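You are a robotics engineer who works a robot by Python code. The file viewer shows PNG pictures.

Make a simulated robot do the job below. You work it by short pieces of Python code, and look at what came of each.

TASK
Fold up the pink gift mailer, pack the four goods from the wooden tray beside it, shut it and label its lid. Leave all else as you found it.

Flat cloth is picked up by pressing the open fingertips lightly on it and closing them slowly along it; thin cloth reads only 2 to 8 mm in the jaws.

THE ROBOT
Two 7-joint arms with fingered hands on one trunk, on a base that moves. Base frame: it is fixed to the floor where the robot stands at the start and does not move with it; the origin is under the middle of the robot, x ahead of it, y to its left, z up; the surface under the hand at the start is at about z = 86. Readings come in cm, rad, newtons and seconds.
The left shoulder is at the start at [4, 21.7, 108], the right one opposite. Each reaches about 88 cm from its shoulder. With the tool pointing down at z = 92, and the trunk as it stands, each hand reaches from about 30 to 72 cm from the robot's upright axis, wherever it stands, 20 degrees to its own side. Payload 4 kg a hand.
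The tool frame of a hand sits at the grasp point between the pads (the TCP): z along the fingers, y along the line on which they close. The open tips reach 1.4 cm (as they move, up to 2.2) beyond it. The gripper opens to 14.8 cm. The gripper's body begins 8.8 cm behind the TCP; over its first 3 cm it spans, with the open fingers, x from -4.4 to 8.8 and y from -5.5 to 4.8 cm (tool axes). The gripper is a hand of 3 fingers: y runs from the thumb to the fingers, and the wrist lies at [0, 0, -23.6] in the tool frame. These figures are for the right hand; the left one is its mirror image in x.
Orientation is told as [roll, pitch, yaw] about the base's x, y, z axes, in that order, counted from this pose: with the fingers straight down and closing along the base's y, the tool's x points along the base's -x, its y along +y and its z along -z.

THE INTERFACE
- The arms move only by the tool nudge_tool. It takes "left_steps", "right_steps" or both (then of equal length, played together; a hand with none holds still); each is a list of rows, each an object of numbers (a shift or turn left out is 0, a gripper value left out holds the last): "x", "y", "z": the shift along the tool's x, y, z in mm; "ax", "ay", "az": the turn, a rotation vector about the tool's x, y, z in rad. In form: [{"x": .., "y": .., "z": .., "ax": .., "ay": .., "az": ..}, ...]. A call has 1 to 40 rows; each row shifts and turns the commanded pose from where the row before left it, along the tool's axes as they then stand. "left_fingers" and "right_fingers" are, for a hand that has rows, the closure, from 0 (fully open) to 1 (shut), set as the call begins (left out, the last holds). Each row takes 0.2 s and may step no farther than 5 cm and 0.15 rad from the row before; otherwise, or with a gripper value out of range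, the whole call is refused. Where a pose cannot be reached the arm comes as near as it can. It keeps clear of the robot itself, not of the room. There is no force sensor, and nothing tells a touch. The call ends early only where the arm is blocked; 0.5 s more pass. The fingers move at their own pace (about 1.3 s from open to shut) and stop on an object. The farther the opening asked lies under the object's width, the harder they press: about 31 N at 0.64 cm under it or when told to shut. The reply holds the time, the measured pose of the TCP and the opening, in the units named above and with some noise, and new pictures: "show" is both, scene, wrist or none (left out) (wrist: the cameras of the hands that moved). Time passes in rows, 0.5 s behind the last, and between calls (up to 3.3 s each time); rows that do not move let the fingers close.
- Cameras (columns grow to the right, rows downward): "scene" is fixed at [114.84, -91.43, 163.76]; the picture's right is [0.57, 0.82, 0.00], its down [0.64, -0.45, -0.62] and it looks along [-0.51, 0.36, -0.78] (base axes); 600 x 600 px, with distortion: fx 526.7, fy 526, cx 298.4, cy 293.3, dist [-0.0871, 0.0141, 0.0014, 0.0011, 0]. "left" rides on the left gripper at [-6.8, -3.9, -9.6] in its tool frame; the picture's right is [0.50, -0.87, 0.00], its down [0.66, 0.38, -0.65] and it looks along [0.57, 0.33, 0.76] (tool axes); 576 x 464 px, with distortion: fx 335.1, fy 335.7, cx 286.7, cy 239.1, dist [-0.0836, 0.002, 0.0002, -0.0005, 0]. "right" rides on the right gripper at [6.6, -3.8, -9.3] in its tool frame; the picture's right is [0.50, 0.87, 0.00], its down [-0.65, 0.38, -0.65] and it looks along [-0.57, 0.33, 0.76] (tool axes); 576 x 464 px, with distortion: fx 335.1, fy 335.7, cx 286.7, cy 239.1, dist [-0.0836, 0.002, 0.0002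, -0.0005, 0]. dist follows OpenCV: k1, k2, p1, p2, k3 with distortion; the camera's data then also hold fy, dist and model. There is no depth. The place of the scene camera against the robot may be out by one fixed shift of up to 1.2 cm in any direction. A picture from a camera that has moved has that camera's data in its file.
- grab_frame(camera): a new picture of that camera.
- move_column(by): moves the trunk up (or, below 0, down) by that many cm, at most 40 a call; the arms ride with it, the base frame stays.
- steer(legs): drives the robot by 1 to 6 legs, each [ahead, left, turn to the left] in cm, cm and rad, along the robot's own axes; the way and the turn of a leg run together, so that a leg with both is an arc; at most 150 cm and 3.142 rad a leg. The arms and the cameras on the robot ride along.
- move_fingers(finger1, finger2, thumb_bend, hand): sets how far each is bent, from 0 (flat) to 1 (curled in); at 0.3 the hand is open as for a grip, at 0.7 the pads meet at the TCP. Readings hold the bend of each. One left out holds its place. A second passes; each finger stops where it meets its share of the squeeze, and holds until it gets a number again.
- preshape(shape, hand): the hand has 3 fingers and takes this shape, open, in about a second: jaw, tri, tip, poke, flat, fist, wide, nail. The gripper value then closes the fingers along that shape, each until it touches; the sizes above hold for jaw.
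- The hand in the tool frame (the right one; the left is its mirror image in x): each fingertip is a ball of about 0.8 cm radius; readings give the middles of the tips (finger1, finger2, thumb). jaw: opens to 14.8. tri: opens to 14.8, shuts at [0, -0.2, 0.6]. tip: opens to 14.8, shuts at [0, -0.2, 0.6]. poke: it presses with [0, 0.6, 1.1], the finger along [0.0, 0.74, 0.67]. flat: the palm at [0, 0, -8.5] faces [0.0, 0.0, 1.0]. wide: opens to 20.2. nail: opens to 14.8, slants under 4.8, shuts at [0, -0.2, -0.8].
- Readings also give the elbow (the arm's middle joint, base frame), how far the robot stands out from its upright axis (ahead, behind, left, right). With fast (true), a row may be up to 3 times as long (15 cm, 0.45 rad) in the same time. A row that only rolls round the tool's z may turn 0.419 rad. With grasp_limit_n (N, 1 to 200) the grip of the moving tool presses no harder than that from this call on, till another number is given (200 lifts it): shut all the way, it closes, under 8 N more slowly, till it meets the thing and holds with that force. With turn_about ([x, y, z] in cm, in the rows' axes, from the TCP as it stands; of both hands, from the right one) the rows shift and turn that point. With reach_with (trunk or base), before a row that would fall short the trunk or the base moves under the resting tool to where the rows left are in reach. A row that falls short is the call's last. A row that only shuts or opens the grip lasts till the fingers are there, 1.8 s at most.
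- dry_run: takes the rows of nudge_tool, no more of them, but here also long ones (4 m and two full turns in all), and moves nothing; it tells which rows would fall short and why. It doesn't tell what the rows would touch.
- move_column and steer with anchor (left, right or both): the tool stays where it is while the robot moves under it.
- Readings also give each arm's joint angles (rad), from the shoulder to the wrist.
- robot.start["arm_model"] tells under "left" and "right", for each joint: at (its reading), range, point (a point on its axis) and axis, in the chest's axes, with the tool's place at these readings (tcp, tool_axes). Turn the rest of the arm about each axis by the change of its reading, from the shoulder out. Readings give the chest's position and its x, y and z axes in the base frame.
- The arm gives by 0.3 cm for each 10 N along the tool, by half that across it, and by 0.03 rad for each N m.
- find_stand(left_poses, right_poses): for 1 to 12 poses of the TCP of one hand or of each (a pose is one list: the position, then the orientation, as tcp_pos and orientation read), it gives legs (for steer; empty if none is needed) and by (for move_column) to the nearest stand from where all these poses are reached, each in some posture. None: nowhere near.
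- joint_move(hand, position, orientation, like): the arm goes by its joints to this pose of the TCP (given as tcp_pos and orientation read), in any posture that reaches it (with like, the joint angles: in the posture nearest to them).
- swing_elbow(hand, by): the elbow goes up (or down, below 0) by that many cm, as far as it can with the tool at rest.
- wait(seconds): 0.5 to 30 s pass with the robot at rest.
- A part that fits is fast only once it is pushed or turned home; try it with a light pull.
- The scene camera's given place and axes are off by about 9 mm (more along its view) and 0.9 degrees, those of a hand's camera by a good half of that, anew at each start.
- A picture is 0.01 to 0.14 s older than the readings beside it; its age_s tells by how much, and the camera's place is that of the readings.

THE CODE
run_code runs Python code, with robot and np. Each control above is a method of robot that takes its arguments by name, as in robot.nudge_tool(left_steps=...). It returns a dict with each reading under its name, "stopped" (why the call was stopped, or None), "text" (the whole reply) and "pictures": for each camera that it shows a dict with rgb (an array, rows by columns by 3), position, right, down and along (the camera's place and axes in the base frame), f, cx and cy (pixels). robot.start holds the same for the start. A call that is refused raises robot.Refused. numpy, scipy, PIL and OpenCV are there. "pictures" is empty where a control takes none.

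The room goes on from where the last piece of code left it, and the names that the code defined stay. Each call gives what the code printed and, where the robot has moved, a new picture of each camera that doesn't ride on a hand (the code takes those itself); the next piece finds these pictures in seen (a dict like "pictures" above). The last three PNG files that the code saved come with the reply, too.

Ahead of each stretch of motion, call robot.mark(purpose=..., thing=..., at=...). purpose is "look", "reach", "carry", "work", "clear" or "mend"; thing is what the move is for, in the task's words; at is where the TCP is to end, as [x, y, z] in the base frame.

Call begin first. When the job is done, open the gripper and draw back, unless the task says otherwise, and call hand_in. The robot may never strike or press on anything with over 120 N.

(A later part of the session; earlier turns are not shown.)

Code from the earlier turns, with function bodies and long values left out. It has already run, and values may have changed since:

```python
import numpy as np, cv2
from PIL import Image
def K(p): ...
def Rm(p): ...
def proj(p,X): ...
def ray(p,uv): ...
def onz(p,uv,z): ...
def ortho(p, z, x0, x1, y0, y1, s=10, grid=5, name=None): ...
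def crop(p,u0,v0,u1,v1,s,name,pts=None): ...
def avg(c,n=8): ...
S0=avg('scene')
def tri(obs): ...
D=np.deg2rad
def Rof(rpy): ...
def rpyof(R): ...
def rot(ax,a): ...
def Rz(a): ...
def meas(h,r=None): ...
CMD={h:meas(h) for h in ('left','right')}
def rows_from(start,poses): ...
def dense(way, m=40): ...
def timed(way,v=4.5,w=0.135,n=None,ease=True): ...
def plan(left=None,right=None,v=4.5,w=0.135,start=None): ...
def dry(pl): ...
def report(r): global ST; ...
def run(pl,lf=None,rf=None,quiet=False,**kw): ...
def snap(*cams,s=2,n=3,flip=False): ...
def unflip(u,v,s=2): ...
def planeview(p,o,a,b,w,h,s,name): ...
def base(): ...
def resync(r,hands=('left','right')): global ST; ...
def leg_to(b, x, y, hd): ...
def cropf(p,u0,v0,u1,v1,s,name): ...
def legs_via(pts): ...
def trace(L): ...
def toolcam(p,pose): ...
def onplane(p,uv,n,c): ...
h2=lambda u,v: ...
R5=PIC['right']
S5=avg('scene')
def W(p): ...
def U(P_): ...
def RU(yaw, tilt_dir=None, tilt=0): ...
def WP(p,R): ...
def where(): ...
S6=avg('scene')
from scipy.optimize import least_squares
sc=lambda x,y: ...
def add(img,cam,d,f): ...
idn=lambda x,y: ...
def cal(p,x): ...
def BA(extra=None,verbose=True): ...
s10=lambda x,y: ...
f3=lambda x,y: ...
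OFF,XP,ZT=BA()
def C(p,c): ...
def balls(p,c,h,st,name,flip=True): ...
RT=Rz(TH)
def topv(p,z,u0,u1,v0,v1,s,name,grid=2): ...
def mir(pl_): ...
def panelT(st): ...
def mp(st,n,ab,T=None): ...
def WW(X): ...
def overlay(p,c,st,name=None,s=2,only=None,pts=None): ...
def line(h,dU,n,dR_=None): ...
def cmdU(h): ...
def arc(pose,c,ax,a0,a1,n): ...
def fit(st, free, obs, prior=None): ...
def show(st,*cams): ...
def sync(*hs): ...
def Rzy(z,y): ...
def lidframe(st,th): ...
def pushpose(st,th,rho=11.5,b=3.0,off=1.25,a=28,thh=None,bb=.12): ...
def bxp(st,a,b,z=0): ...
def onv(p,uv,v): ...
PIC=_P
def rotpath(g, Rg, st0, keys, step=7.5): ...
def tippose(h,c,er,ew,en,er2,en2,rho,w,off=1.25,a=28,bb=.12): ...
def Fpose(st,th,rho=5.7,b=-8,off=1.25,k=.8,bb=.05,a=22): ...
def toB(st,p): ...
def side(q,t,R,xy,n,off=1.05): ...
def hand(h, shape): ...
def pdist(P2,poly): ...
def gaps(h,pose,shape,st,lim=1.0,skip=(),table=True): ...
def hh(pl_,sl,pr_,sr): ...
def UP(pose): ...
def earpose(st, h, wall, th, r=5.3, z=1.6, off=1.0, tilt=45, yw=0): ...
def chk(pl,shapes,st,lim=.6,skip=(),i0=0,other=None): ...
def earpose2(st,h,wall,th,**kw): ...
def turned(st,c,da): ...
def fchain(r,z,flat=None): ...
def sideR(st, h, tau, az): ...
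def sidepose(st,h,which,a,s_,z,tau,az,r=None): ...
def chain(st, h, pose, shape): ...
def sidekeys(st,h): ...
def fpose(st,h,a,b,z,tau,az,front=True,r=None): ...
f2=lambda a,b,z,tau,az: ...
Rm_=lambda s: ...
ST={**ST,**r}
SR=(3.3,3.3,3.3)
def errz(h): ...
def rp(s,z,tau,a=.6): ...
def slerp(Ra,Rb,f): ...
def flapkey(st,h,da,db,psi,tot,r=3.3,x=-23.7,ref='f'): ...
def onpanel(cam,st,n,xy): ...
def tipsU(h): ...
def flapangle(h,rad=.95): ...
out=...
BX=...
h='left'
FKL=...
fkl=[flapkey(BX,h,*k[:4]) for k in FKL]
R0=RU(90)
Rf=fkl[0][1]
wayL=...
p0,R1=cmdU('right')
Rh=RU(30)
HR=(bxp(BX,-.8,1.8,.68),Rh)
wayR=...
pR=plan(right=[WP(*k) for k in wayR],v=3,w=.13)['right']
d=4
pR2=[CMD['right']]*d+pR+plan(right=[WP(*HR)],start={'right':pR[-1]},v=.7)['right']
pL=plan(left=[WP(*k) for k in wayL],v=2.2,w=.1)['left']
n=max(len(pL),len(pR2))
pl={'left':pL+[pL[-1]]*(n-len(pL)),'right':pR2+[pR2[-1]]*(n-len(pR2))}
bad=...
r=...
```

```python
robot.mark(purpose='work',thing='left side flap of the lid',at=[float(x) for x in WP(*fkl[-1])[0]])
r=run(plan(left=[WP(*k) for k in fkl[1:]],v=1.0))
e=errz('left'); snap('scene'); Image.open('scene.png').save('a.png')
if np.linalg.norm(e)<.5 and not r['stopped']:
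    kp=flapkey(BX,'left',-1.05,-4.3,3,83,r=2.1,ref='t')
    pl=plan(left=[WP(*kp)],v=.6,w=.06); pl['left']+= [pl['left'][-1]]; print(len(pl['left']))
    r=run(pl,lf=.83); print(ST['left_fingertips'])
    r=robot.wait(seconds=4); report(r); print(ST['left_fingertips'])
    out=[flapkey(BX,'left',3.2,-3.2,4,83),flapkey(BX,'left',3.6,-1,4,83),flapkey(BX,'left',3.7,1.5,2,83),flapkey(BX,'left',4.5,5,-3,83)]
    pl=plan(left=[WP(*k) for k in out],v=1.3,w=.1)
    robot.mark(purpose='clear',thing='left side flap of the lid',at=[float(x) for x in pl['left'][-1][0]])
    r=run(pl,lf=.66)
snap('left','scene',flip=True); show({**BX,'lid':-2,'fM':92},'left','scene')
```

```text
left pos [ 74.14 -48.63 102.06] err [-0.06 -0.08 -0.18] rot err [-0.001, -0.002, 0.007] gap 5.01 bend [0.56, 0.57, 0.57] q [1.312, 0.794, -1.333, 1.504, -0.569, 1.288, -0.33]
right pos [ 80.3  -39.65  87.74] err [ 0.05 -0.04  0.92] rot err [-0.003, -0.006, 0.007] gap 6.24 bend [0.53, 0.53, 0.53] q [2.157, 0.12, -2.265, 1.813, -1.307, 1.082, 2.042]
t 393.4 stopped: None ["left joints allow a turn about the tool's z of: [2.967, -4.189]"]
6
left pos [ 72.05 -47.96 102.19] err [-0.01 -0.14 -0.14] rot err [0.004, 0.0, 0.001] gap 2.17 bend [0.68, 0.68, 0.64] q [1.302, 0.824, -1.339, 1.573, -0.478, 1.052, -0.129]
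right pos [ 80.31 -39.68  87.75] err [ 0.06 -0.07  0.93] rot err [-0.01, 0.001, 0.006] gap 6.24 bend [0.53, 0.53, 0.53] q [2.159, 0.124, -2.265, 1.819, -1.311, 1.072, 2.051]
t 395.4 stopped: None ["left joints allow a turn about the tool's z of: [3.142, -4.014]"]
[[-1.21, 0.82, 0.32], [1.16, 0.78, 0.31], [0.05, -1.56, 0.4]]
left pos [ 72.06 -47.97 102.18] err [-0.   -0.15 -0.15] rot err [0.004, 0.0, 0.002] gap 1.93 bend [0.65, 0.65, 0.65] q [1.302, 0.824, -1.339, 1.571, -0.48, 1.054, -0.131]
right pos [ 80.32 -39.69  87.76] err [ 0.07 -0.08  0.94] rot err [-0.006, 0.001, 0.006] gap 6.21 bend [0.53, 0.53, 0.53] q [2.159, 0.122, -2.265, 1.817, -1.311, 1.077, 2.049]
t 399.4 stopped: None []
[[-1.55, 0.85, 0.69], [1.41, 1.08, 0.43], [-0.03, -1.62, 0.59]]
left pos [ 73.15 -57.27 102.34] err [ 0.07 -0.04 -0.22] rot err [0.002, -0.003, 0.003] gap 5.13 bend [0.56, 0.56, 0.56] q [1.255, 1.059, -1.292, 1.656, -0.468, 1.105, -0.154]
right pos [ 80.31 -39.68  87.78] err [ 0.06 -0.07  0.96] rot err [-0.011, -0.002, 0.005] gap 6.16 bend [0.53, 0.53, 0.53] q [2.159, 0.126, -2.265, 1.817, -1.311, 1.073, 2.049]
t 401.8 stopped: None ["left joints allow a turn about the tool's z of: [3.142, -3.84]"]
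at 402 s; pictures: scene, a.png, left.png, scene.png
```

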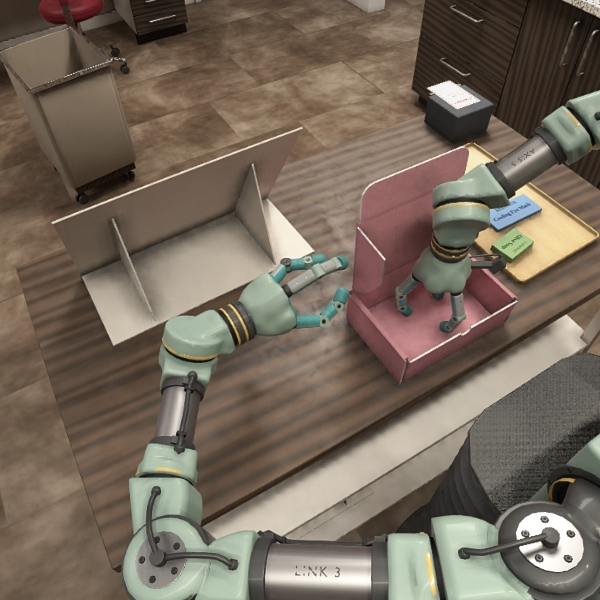

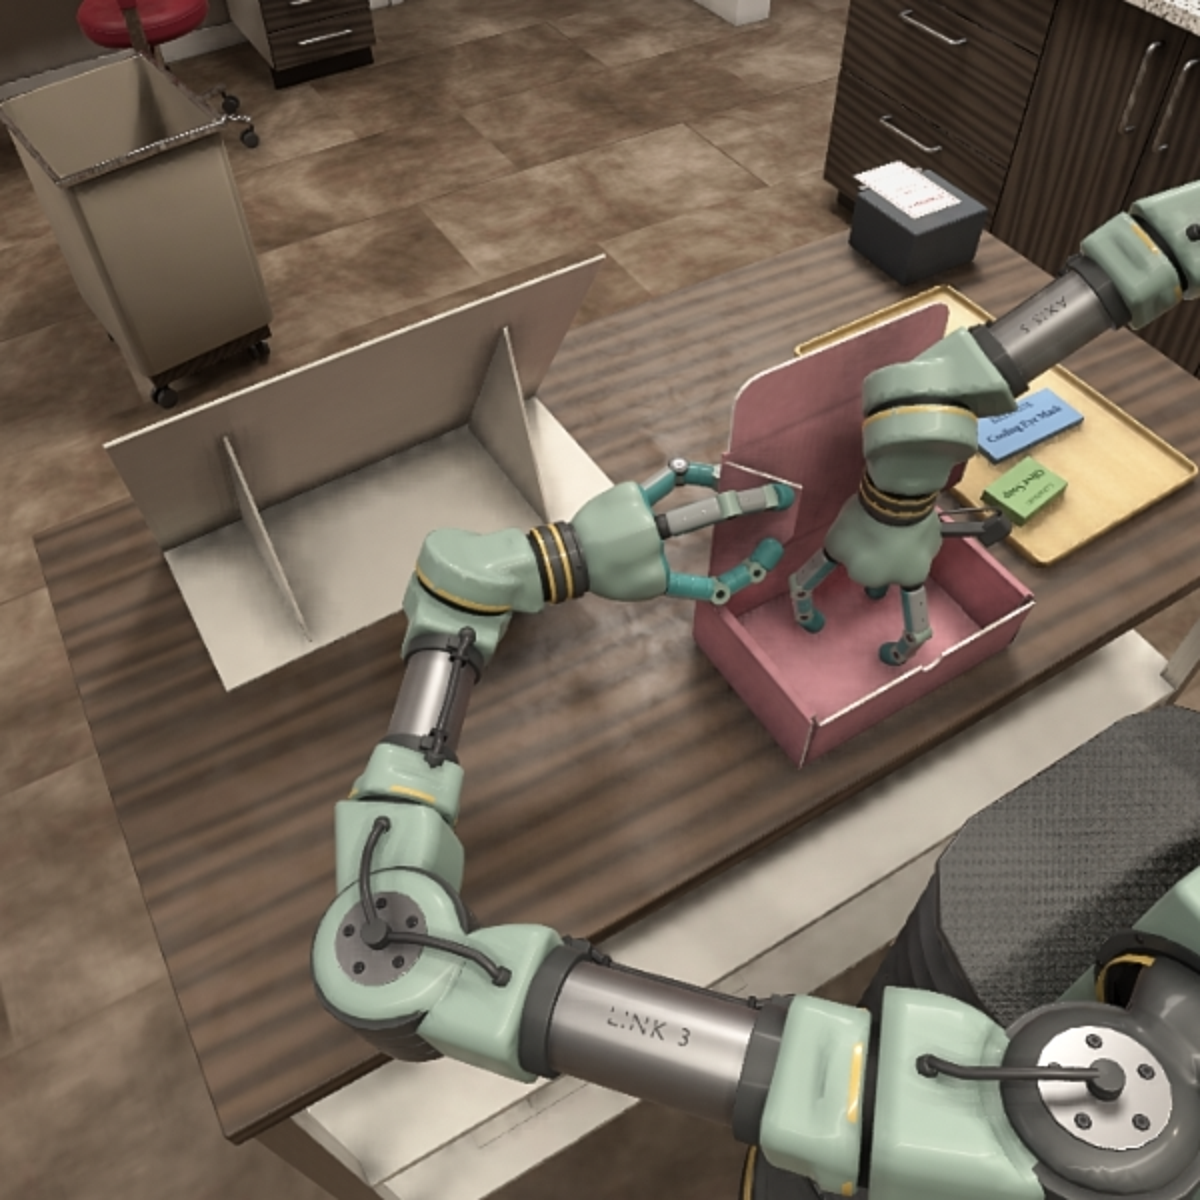

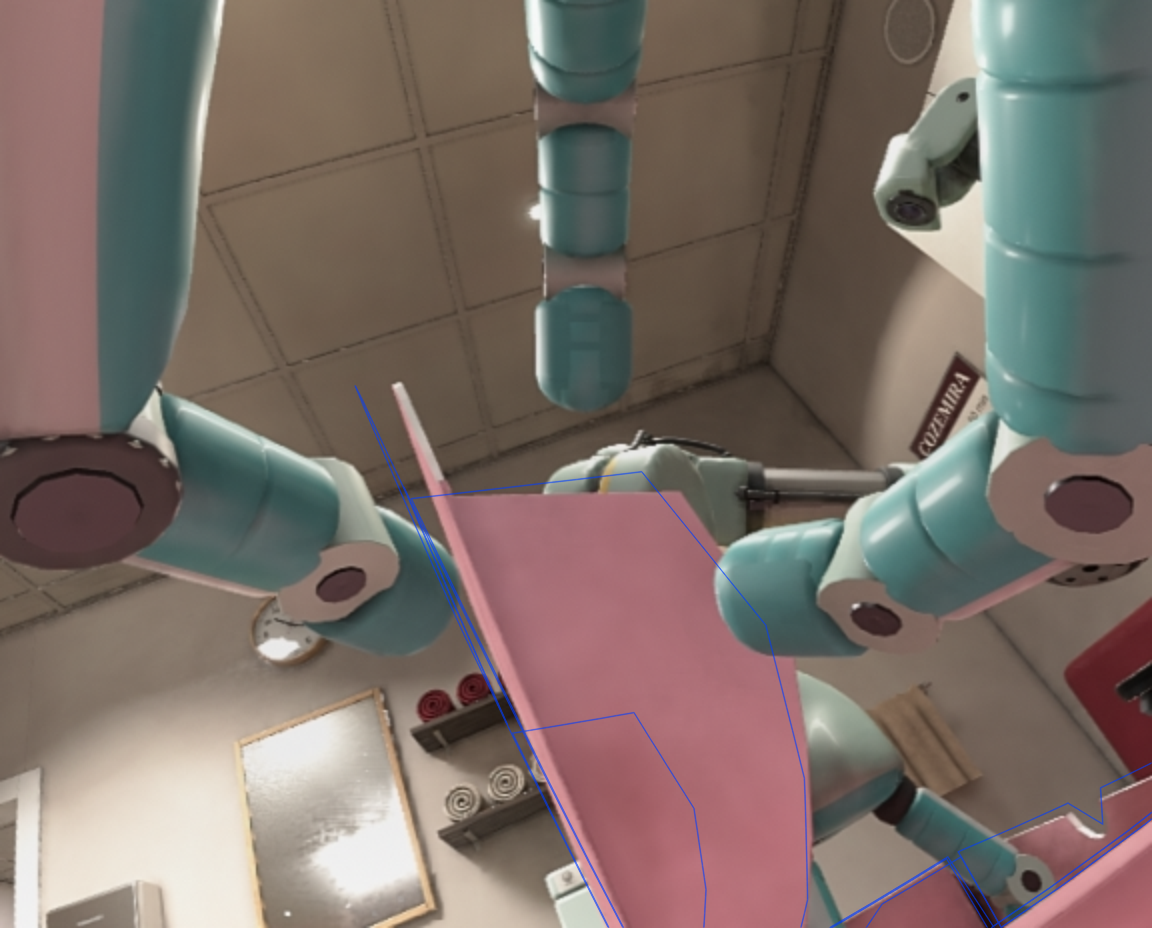

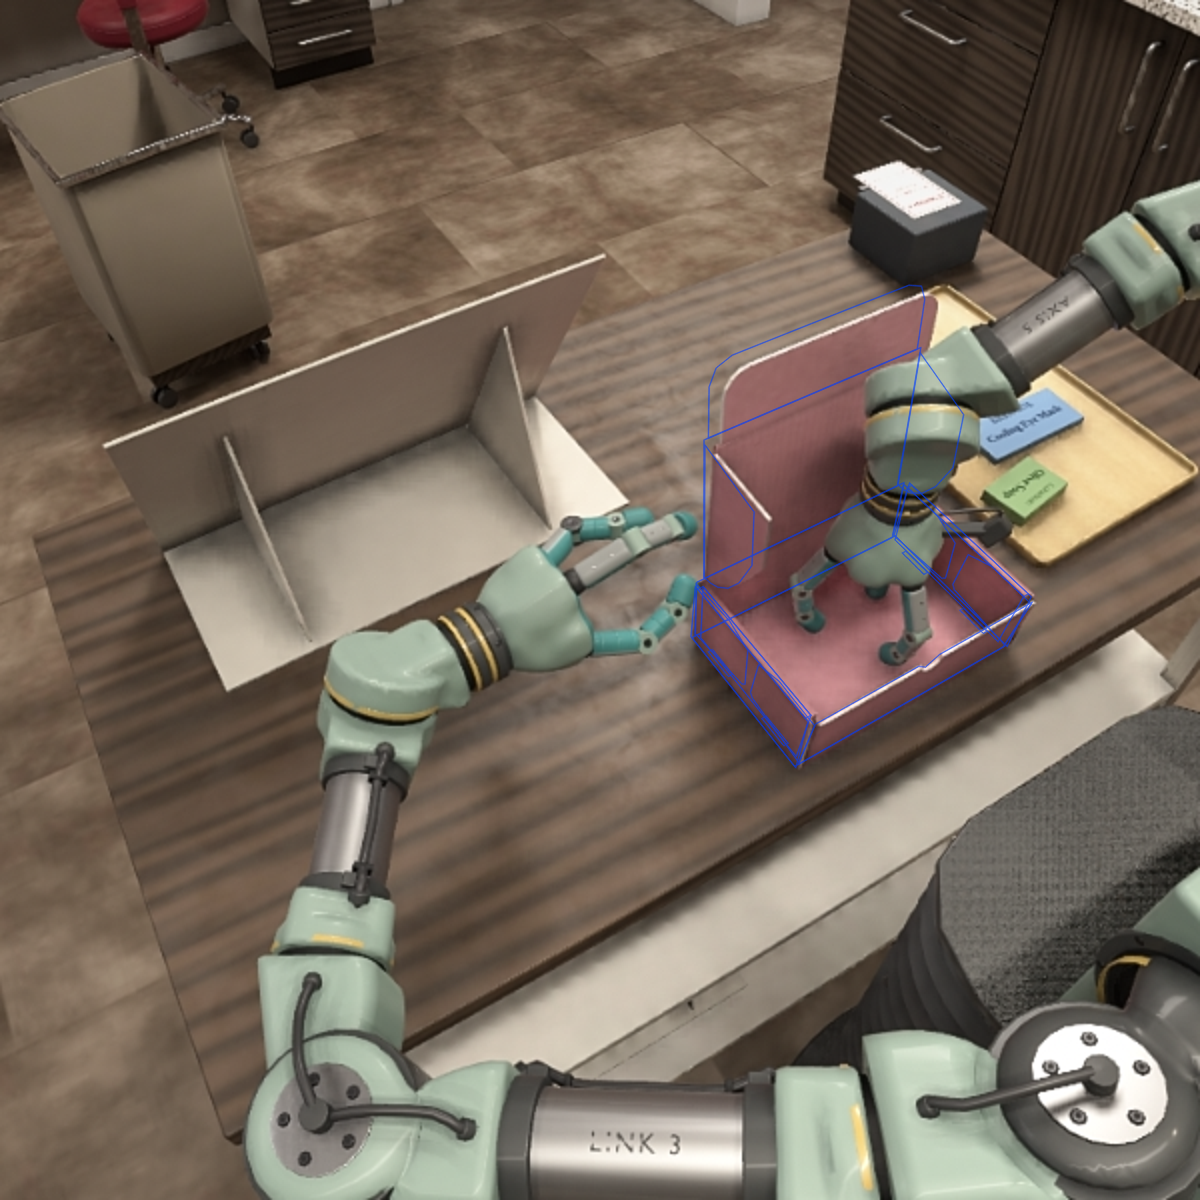

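```python
BX.update(lid=3,fM=96)
BX=fit(BX,['lid','fM'],[('left','fM',(-26.9,-16.85),(680,492)),('scene','fM',(-26.9,-16.85),(772,519)),('left','lid',(-29.75,-10.75),(443,492))])
print([k for k in ('S0','S5','S6','R5','R6','L0','L1','L6') if k in globals()], OFF)
m=dict(S0); m['rgb']=np.clip(np.mean([q['rgb'].astype(float) for q in (S0,S5,S6)],0),0,255).astype(np.uint8)
crop(S6,425,150,555,280,9,'a.png')
Image.fromarray(R5['rgb']).resize((1152,928),Image.BICUBIC).save('b.png')
print(U(R5['position']),RT.T@R5['along'])
```

```text
{'lid': (2.85, 0.41), 'fM': (101.15, 1.33)}
res [0.9 0.3 5.1]
['S0', 'S5', 'S6', 'R5', 'R6', 'L0', 'L1', 'L6'] {'scene': array([-0.13, -0.63,  1.61,  0.01, -0.01,  0.02]), 'left': array([ 0.1 ,  0.01,  0.76, -0.01,  0.  ,  0.  ]), 'right': array([-0.34,  0.46, -1.88, -0.01,  0.  , -0.  ])}
[-50.11 -42.98  40.9 ] [ 0.79 -0.31 -0.53]
at 402 s; pictures: a.png, b.png
```

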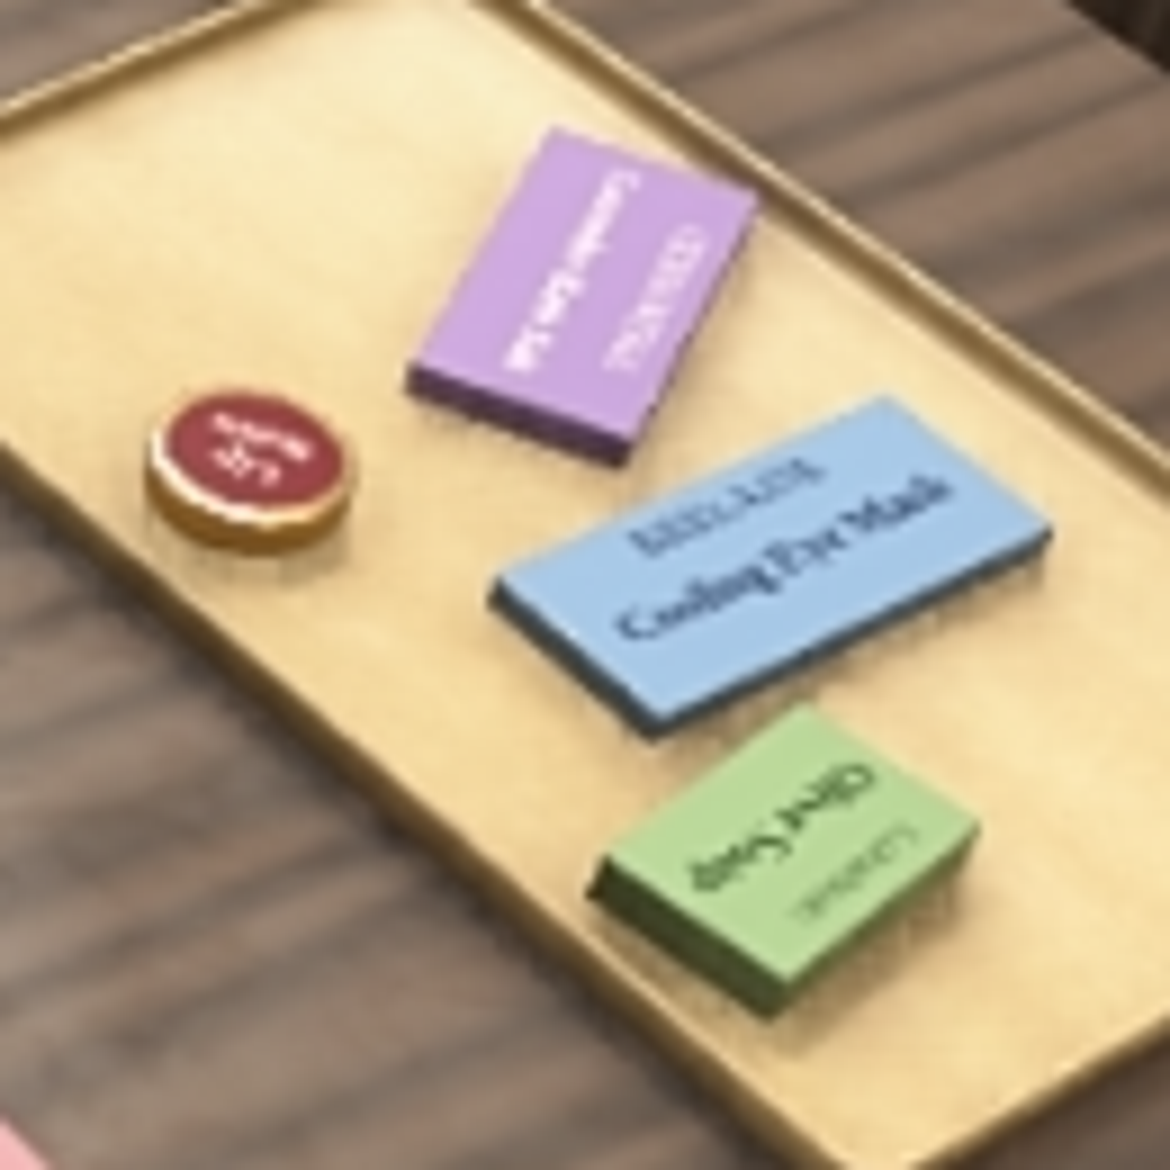

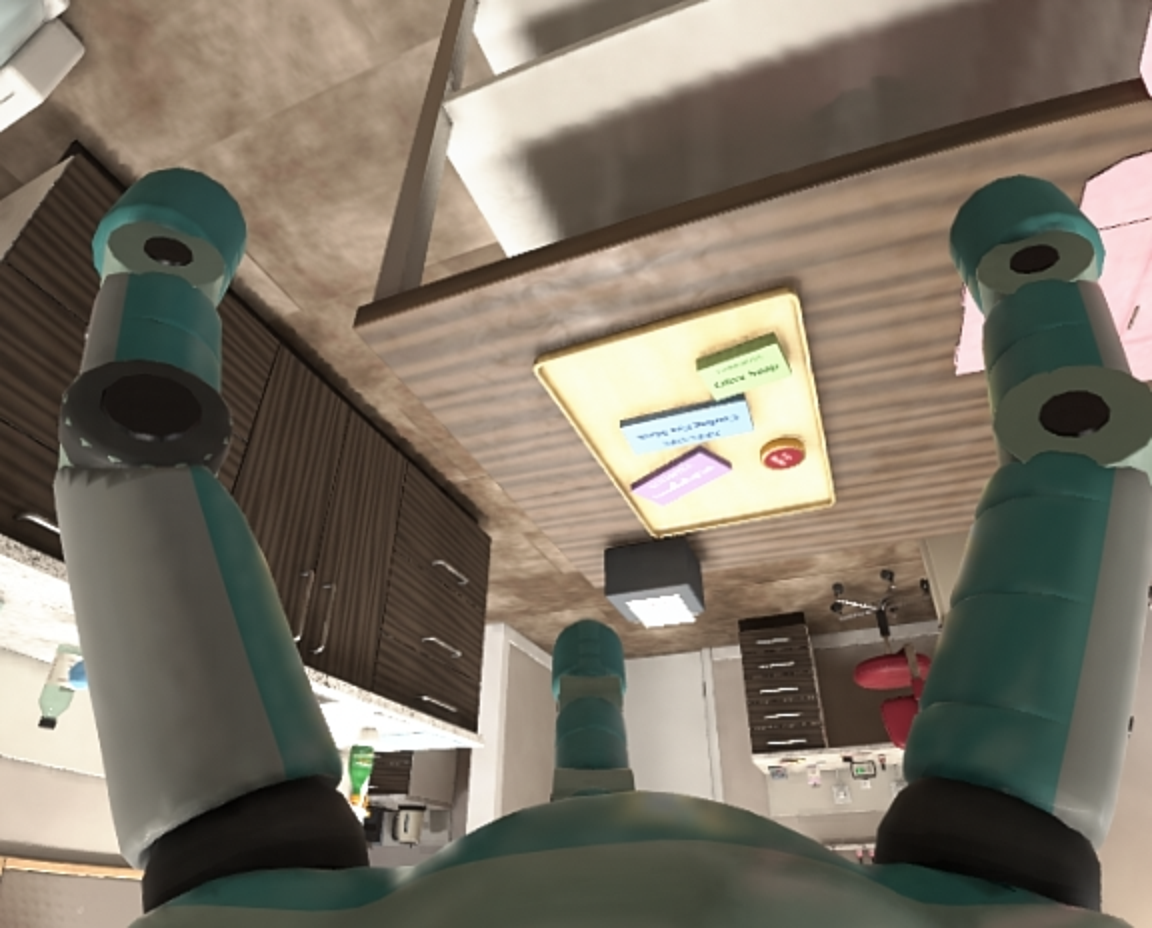

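```python
sc=lambda x,y:(425+(x+.5)/9-.5,150+(y+.5)/9-.5)
cS=C(S6,'scene'); cR=C(R5,'right')
def corners(g,z0=.4):
    u,v,yaw,L,Wd,H=g; Q=Rz(D(yaw)); out=[]
    for z in (z0+H,z0):
        for sx,sy in ((1,-1),(-1,-1),(-1,1),(1,1)): out.append(np.array([u,v,z])+Q@[sx*Wd/2,sy*L/2,0])
    return np.array(out)   # 0 far-right,1 near-right,2 near-left,3 far-left; +4 bottom
OB={'purple':[(cS,0,sc(553,124)),(cS,1,sc(762,196)),(cS,2,sc(630,436)),(cS,3,sc(410,357)),(cS,6,sc(624,470)),(cS,7,sc(405,393)),(cR,1,h2(631,488)),(cR,2,h2(701,454)),(cR,3,h2(732,467)),(cR,0,h2(667,505))],
'blue':[(cS,0,sc(884,394)),(cS,1,sc(1052,522)),(cS,2,sc(656,720)),(cS,3,sc(494,580)),(cS,6,sc(652,746)),(cS,7,sc(488,604)),(cS,5,sc(1046,548)),(cR,1,h2(619,427)),(cR,2,h2(745,401)),(cR,3,h2(752,432)),(cR,0,h2(637,453)),(cR,5,h2(621,419)),(cR,6,h2(743,394))],
'green':[(cS,0,sc(806,702)),(cS,1,sc(982,824)),(cS,2,sc(782,980)),(cS,3,sc(600,852)),(cS,6,sc(772,1026)),(cS,7,sc(586,896)),(cR,1,h2(698,370)),(cR,2,h2(777,343)),(cR,3,h2(790,371)),(cR,0,h2(716,400)),(cR,5,h2(697,358)),(cR,6,h2(775,333))]}
G={'purple':[14,-55,30,9,6,1.5],'blue':[4.4,-51.5,0,12,6,1.2],'green':[-2,-45,10,7,5,2]}
def fitg(n,obs,z0=.4):
    f=lambda g:np.concatenate([proj(c,WW(corners(g,z0)[i]))[0]-uv for c,i,uv in obs])
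    s=least_squares(f,G[n],loss='soft_l1'); print(n,s.x.round(2),np.linalg.norm(s.fun.reshape(-1,2),axis=1).round(1)); return list(s.x)
for n in G: G[n]=fitg(n,OB[n])
for n in G:
    X,res=tri([(c,uv) for c,i,uv in OB[n] if i==2]); print(n,U(X),res)
X,res=tri([(cS,sc(252,456)),(cR,h2(783,456))]); print('tin',U(X),res)
for z in (2.0,2.3): print(U(onz(cS,[sc(252,456),sc(148,456),sc(357,456)],ZT+z)).round(2))
print('tin bottom front',U(onz(cS,sc(240,556),ZT+.4)).round(2),'top front',U(onz(cS,sc(247,527),ZT+2)).round(2))
```

```text
purple [ 14.74 -55.75  28.43  10.57   5.56   1.21] [0.7 0.5 0.2 0.2 0.7 0.6 1.2 0.9 1.9 1.6]
blue [  5.24 -52.78  -0.11  12.81   5.43   0.96] [0.1 0.4 0.6 0.6 0.6 0.3 1.3 0.5 0.6 0.8 1.1 0.7 0.8]
green [ -2.25 -45.62   8.51   7.31   4.83   1.53] [0.7 0.4 0.2 0.3 1.3 0.7 0.3 0.5 2.3 0.4 0.5 1.3]
purple [  9.74 -52.26   1.78] [0.04 0.04]
blue [  2.49 -46.26   1.43] [0.08 0.08]
green [ -5.27 -42.3    1.99] [0.03 0.03]
tin [ 13.84 -43.94   1.57] [0.08 0.08]
[[ 13.6  -43.63   2.  ]
 [ 14.86 -41.49   2.  ]
 [ 12.32 -45.8    2.  ]]
[[ 13.36 -43.35   2.3 ]
 [ 14.62 -41.22   2.3 ]
 [ 12.09 -45.51   2.3 ]]
tin bottom front [[ 12.24 -42.5    0.4 ]] top front [[ 11.74 -41.86   2.  ]]
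at 402 s; pictures: none, as the robot has not moved
```

```python
Z0=.4
G['tin']=[13.85,-43.95,0,4.9,4.9,1.25]
GZ={n:Z0 for n in G}
RIM=[np.array(p) for p in [(26.4,-38.6),(27.5,-62.),(-9.1,-63.6),(-10.2,-39.7)]]
def objgaps(h,pose,shape,lim=1.,skip=()):
    p,R=pose; Cn,Rr_,Nm=hand(h,shape); X=p+Cn@R.T; out={}
    def put(n,d):
        for i in np.where(d<lim)[0]:
            k=(n,Nm[i][:2]); out[k]=min(out.get(k,9),round(float(d[i]),2))
    for n,g in G.items():
        if n in skip: continue
        L=(X-[g[0],g[1],GZ[n]+g[5]/2])@Rz(D(g[2]))
        if n=='tin': q=np.c_[np.hypot(L[:,0],L[:,1])-g[3]/2,abs(L[:,2])-g[5]/2]
        else: q=abs(L)-[g[4]/2,g[3]/2,g[5]/2]
        put(n,np.linalg.norm(np.maximum(q,0),axis=1)+np.minimum(q.max(1),0)-Rr_)
    for i in range(4):
        a,b=RIM[i],RIM[(i+1)%4]; t=np.clip((X[:,:2]-a)@(b-a)/((b-a)@(b-a)),0,1); d=np.linalg.norm(X[:,:2]-a-t[:,None]*(b-a),axis=1)
        put('rim',np.hypot(np.maximum(d-.5,0),np.maximum(X[:,2]-1.8,0))-Rr_)
    return out
def rgrip(n): return G[n][3]/2+.8 if n=='tin' else (G[n][4]+1.6)/1.5
def grasp(n,yaw,z=None,dx=0,dy=0):
    R=RU(yaw); r_=rgrip(n); c=np.array([G[n][0],G[n][1],0.]); off=np.array([dx,(0 if n=='tin' else -r_/4)+dy,0])
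    p=c-R@off; p[2]=GZ[n]+1.5 if z is None else z
    return p,R
for n,yw,sk in [('purple',-61.6,()),('green',98.5,('purple',)),('blue',90,('purple','green')),('tin',0,('purple','green','blue'))]:
    ro=rgrip(n)+.9; ps=grasp(n,yw); print(n,ps[0].round(2),round(ro,2),objgaps('right',ps,(ro,)*3,1.2,sk))
    f=robot.dry_run(right_steps=rows_from(CMD['right'],[WP(bxp(BX,4,3,12),RU(30)),WP(bxp(BX,4,22,12),RU(30)),WP(ps[0]+[0,0,6],ps[1]),WP(*ps)])); print('   ',f['text'].split('\n')[0][:400])
for a,b,z,r_ in [(0,-5.7,1.7,5.1),(0,-5.7,2.9,4.6),(0,2.2,1.7,5.0),(0,3.3,2.7,3.6),(0.8,-4.3,6,4.8),(1.2,-4,10,4.8),(1.2,2.2,10,4.8)]:
    print((a,b,z,r_),gaps('right',(bxp(BX,a,b,z),RU(0.2)),(r_,)*3,BX,.8,skip=('base',),table=False))
```

```text
purple [ 15.79 -55.18   1.9 ] 5.67 {('purple', 'f1'): 0.22, ('purple', 'f2'): 0.22, ('purple', 'th'): 0.67}
    every row is in reach
green [ -3.31 -45.78   1.9 ] 5.19 {('blue', 'th'): 0.5, ('green', 'f1'): 0.48, ('green', 'f2'): 0.48, ('green', 'th'): 0.67, ('rim', 'f2'): 0.53}
    every row is in reach
blue [  4.07 -52.78   1.9 ] 5.59 {('blue', 'f1'): 0.21, ('blue', 'f2'): 0.23, ('blue', 'th'): 0.67}
    every row is in reach
tin [ 13.85 -43.95   1.9 ] 4.15 {('tin', 'f1'): 0.67, ('tin', 'f2'): 0.67, ('tin', 'th'): 0.67, ('rim', 'f1'): 1.18}
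    every row is in reach
(0, -5.7, 1.7, 5.1) {('fM', 'f2prox'): 0.49, ('fM', 'f2mid'): 0.49, ('fM', 'body'): -0.47}
(0, -5.7, 2.9, 4.6) {('fM', 'f2prox'): 0.19, ('fM', 'f2mid'): -0.0, ('fM', 'body'): -0.46}
(0, 2.2, 1.7, 5.0) {}
(0, 3.3, 2.7, 3.6) {('sP', 'thmid'): 0.36, ('iP', 'thmid'): 0.36}
(0.8, -4.3, 6, 4.8) {}
(1.2, -4, 10, 4.8) {}
(1.2, 2.2, 10, 4.8) {}
at 402 s; pictures: scene
```

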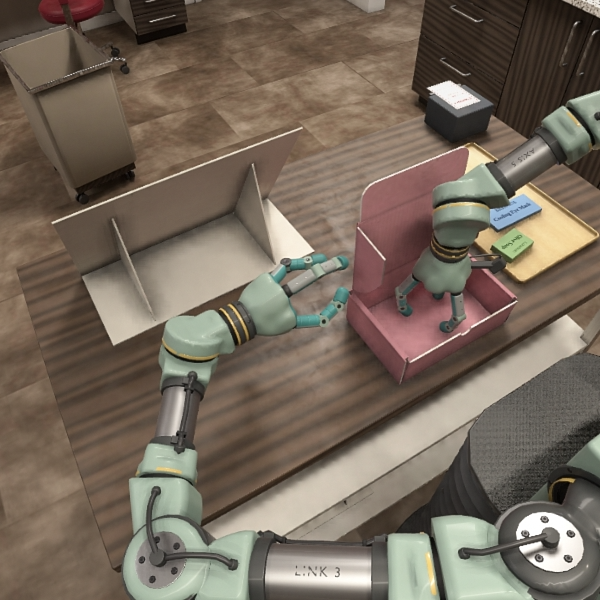

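```python
clo=lambda r_:(8.2-r_)/7.4
def gover(cam,name,names=None):
    p=PIC[cam]; c=C(p,cam); a=np.array(Image.fromarray(p['rgb']).resize((p['rgb'].shape[1]*2,p['rgb'].shape[0]*2),Image.BICUBIC))
    for n in names or G:
        g=G[n]
        if n=='tin':
            t=np.linspace(0,2*np.pi,40); Ls=[np.c_[g[0]+g[3]/2*np.cos(t),g[1]+g[3]/2*np.sin(t),np.full(40,GZ[n]+z)] for z in (0,g[5])]
        else:
            K_=corners(g,GZ[n]); Ls=[np.linspace(K_[i],K_[j],10) for i,j in [(0,1),(1,2),(2,3),(3,0),(4,5),(5,6),(6,7),(7,4),(0,4),(1,5),(2,6),(3,7)]]
        for L in Ls:
            uv=proj(c,WW(L))
            if uv.min()>-5000: cv2.polylines(a,[((uv+.5)*2).astype(np.int32)],False,(255,0,0),1)
    Image.fromarray(a if cam=='scene' else a[::-1,::-1].copy()).save(name)
gp=grasp('purple',-61.6,dy=.2)
way=[(bxp(BX,-.5,1.6,3.5),RU(30)),(bxp(BX,1.5,1.8,9.3),RU(27)),(bxp(BX,6.5,6,11.3),RU(15)),(bxp(BX,6,16,11.5),RU(-5)),(bxp(BX,-3,27,10),RU(-32)),(gp[0]+[-1.5,.5,6],RU(-58)),(gp[0]+[0,0,4.2],gp[1])]
pl=plan(right=[WP(*k) for k in way],v=3.5,w=.13); print(len(pl['right']))
chk(pl,{'right':(5.9,)*3,'left':SR},BX,lim=.7,skip=('base',),i0=2)
dry(pl)
```

```text
20
right 2 [1.1 1.8 8.8] {('F', 'f1tip'): 0.45} 
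every row is in reach
right fingertips at the last pose, as now bent (base frame): [[61.0, -7.7, 91.5], [58.4, -1.5, 91.5], [65.1, -2.3, 91.5]]
at 402 s; pictures: scene
```

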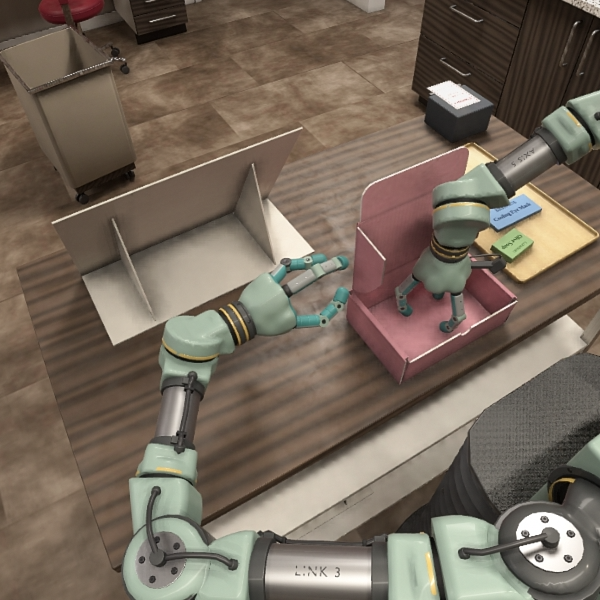

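```python
robot.mark(purpose='reach',thing='bath salt box',at=[float(x) for x in W(gp[0])])
r=run(pl,rf=clo(5.95)); print(ST['right_fingertips'])
snap('right','scene',flip=True); gover('right','right.png'); show(BX,'scene')
```

```text
left pos [ 73.15 -57.33 102.39] err [ 0.07 -0.1  -0.17] rot err [0.001, -0.002, 0.005] gap 5.13 bend [0.56, 0.56, 0.56] q [1.25, 1.065, -1.29, 1.663, -0.468, 1.103, -0.161]
right pos [61.22 -3.88 92.04] err [-0.22 -0.04 -0.2 ] rot err [-0.002, -0.004, -0.0] gap 10.5 bend [0.42, 0.42, 0.41] q [1.796, 0.365, -2.224, 0.391, -1.573, 1.895, 1.997]
t 406.6 stopped: None ["right joints allow a turn about the tool's z of: [1.222, -4.887]"]
[[5.12, 3.02, 0.57], [-5.25, 3.01, 0.67], [0.06, -5.89, 0.57]]
at 407 s; pictures: scene, right.png, scene.png
```

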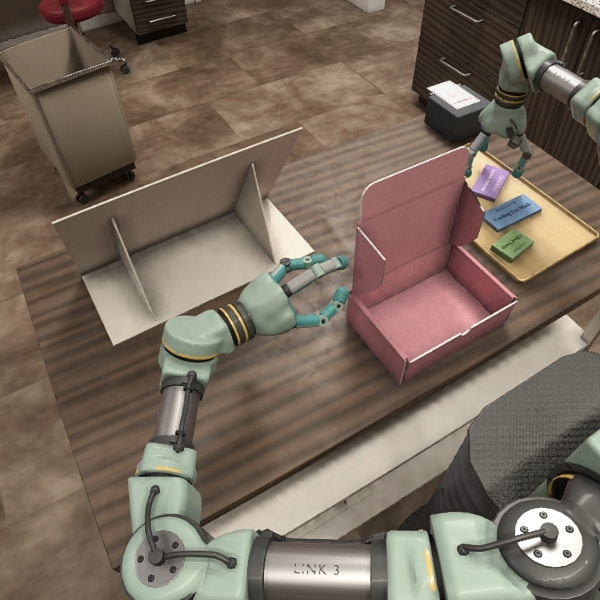

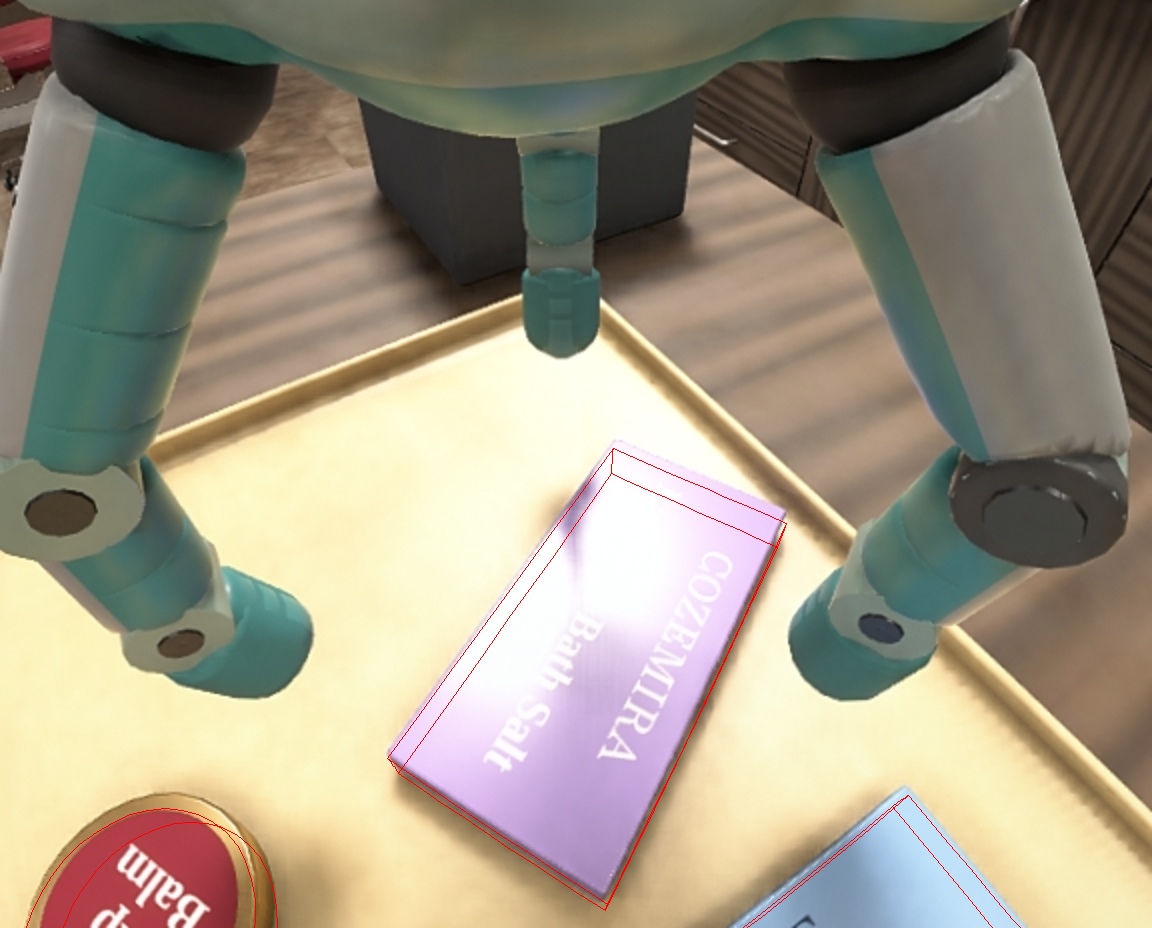

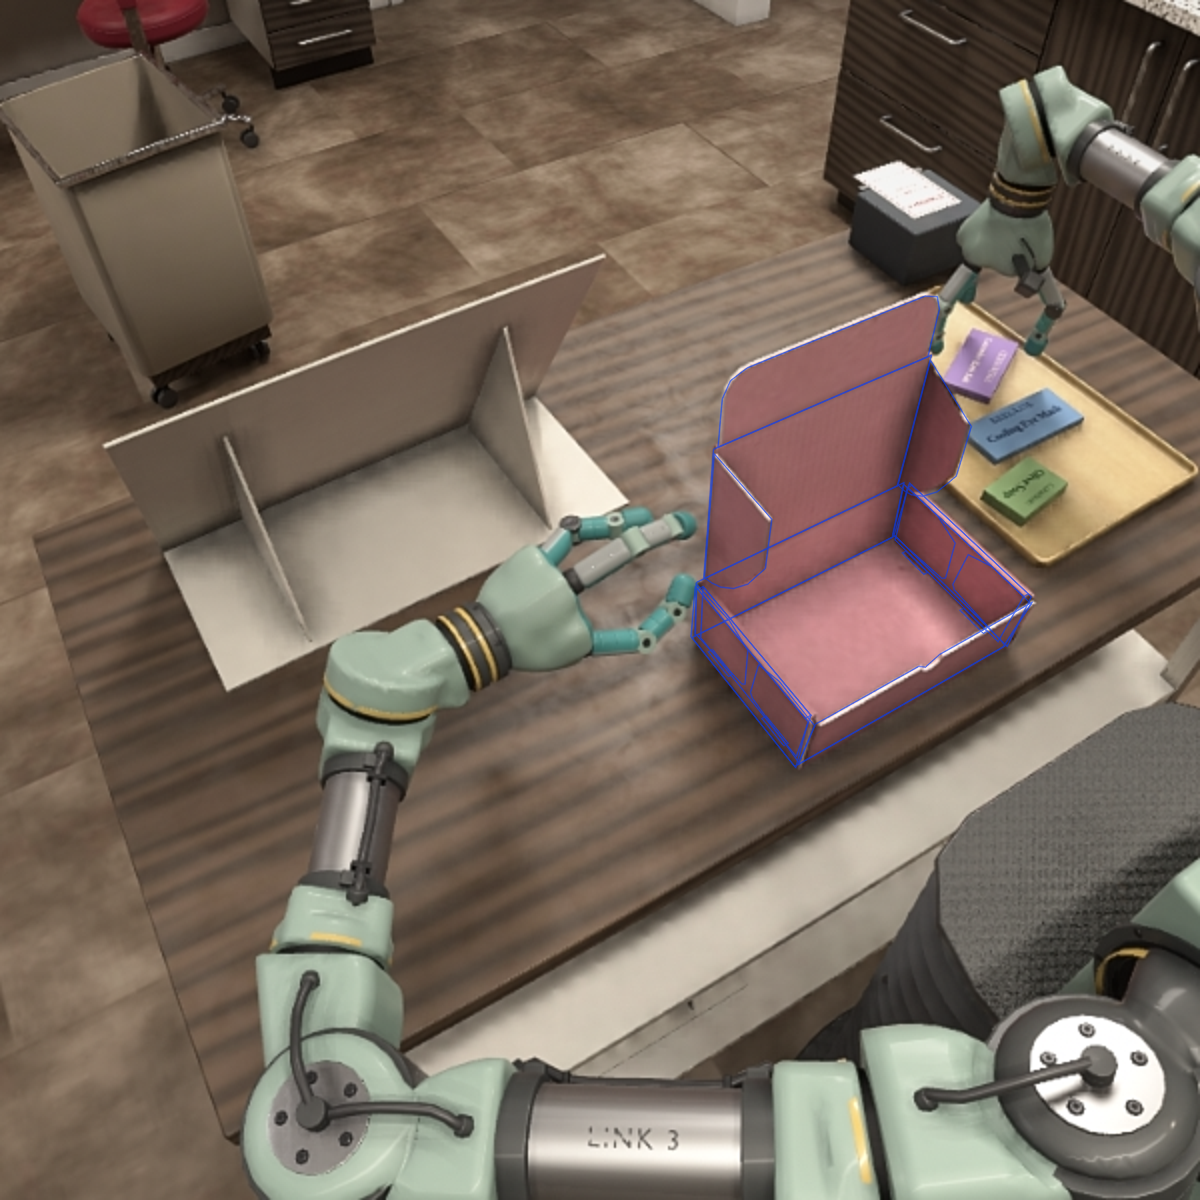

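```python
c1=C(PIC['right'],'right'); P1=PIC['right']
ob=[o for o in OB['purple'] if o[0] is cS]+[(c1,i,unflip(*xy)) for i,xy in [(0,(616,440)),(1,(786,515)),(2,(604,897)),(3,(388,752))]]
G['purple']=fitg('purple',ob)
X,res=tri([(cS,sc(884,394)),(c1,unflip(906,787))]); print('blue?',U(X),res)
X,res=tri([(cS,sc(494,580)),(c1,unflip(906,787))]); print('blue?',U(X),res)
print(U(onz(c1,[unflip(604,908),unflip(397,772)],ZT+.4)).round(2),corners(G['purple'])[[2,3]].round(2))
gp=grasp('purple',G['purple'][2]-90,dy=.2); print(gp[0],objgaps('right',gp,(5.95,)*3))
e=errz('right')
tgt=(W(gp[0])-np.array([e[0],e[1],0])*.7+[0,0,.1],RT@gp[1])
r=run(plan(right=[(tgt[0]+[0,0,1.0],tgt[1])],v=1.8)) if False else None
pl=plan(right=[(tgt[0]+[0,0,1.2],tgt[1]),tgt],v=1.1)
r=run(pl); print(U(meas('right')[0]))
```

```text
purple [ 14.92 -55.9   28.33  10.81   5.53   1.16] [0.3 0.3 0.3 0.1 0.9 0.7 0.7 0.5 0.3 0.3]
blue? [  8.08 -59.37   1.21] [0. 0.]
blue? [ 10.31 -56.79  -3.41] [5.01 5.01]
[[  9.83 -52.43   0.4 ]
 [ 14.7  -49.75   0.4 ]] [[  9.92 -52.45   1.56]
 [ 14.79 -49.83   1.56]]
[ 15.79 -55.43   1.9 ] {('purple', 'f1'): 0.17, ('purple', 'f2'): 0.17}
left pos [ 73.16 -57.31 102.4 ] err [ 0.08 -0.08 -0.16] rot err [0.001, -0.004, 0.005] gap 5.13 bend [0.56, 0.56, 0.56] q [1.25, 1.063, -1.29, 1.663, -0.468, 1.103, -0.161]
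right pos [61.25 -3.72 87.97] err [-0.19 -0.08 -0.17] rot err [-0.002, -0.004, 0.001] gap 10.5 bend [0.42, 0.42, 0.41] q [1.749, 0.407, -2.187, 0.482, -1.56, 1.778, 2.096]
t 408.2 stopped: None ["right joints allow a turn about the tool's z of: [0.873, -5.061]"]
[ 15.82 -55.37   1.83]
at 408 s; pictures: scene
```

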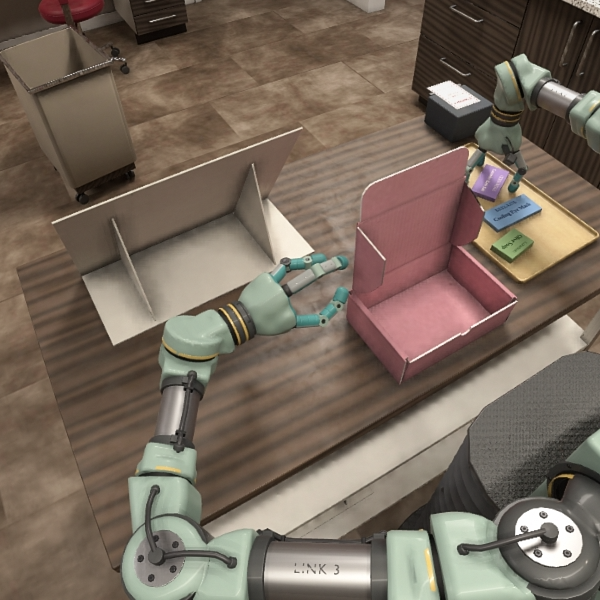

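```python
r=run({'right':[CMD['right']]*3},rf=1.0,grasp_limit_n=15); print(ST['right_fingertips'])
snap('right',flip=True); gover('right','a.png')
```

```text
left pos [ 73.15 -57.31 102.39] err [ 0.07 -0.08 -0.17] rot err [0.001, -0.004, 0.005] gap 5.13 bend [0.56, 0.56, 0.56] q [1.25, 1.063, -1.29, 1.663, -0.468, 1.103, -0.161]
right pos [61.24 -3.72 88.  ] err [-0.2  -0.08 -0.14] rot err [-0.002, -0.004, 0.001] gap 6.5 bend [0.59, 0.6, 0.49] q [1.749, 0.407, -2.187, 0.482, -1.56, 1.778, 2.096]
t 410.7 stopped: None ["right joints allow a turn about the tool's z of: [0.873, -5.061]"]
[[2.39, 1.9, 0.31], [-2.22, 1.8, 0.25], [0.01, -4.83, 0.54]]
at 411 s; pictures: scene, right.png, a.png
```

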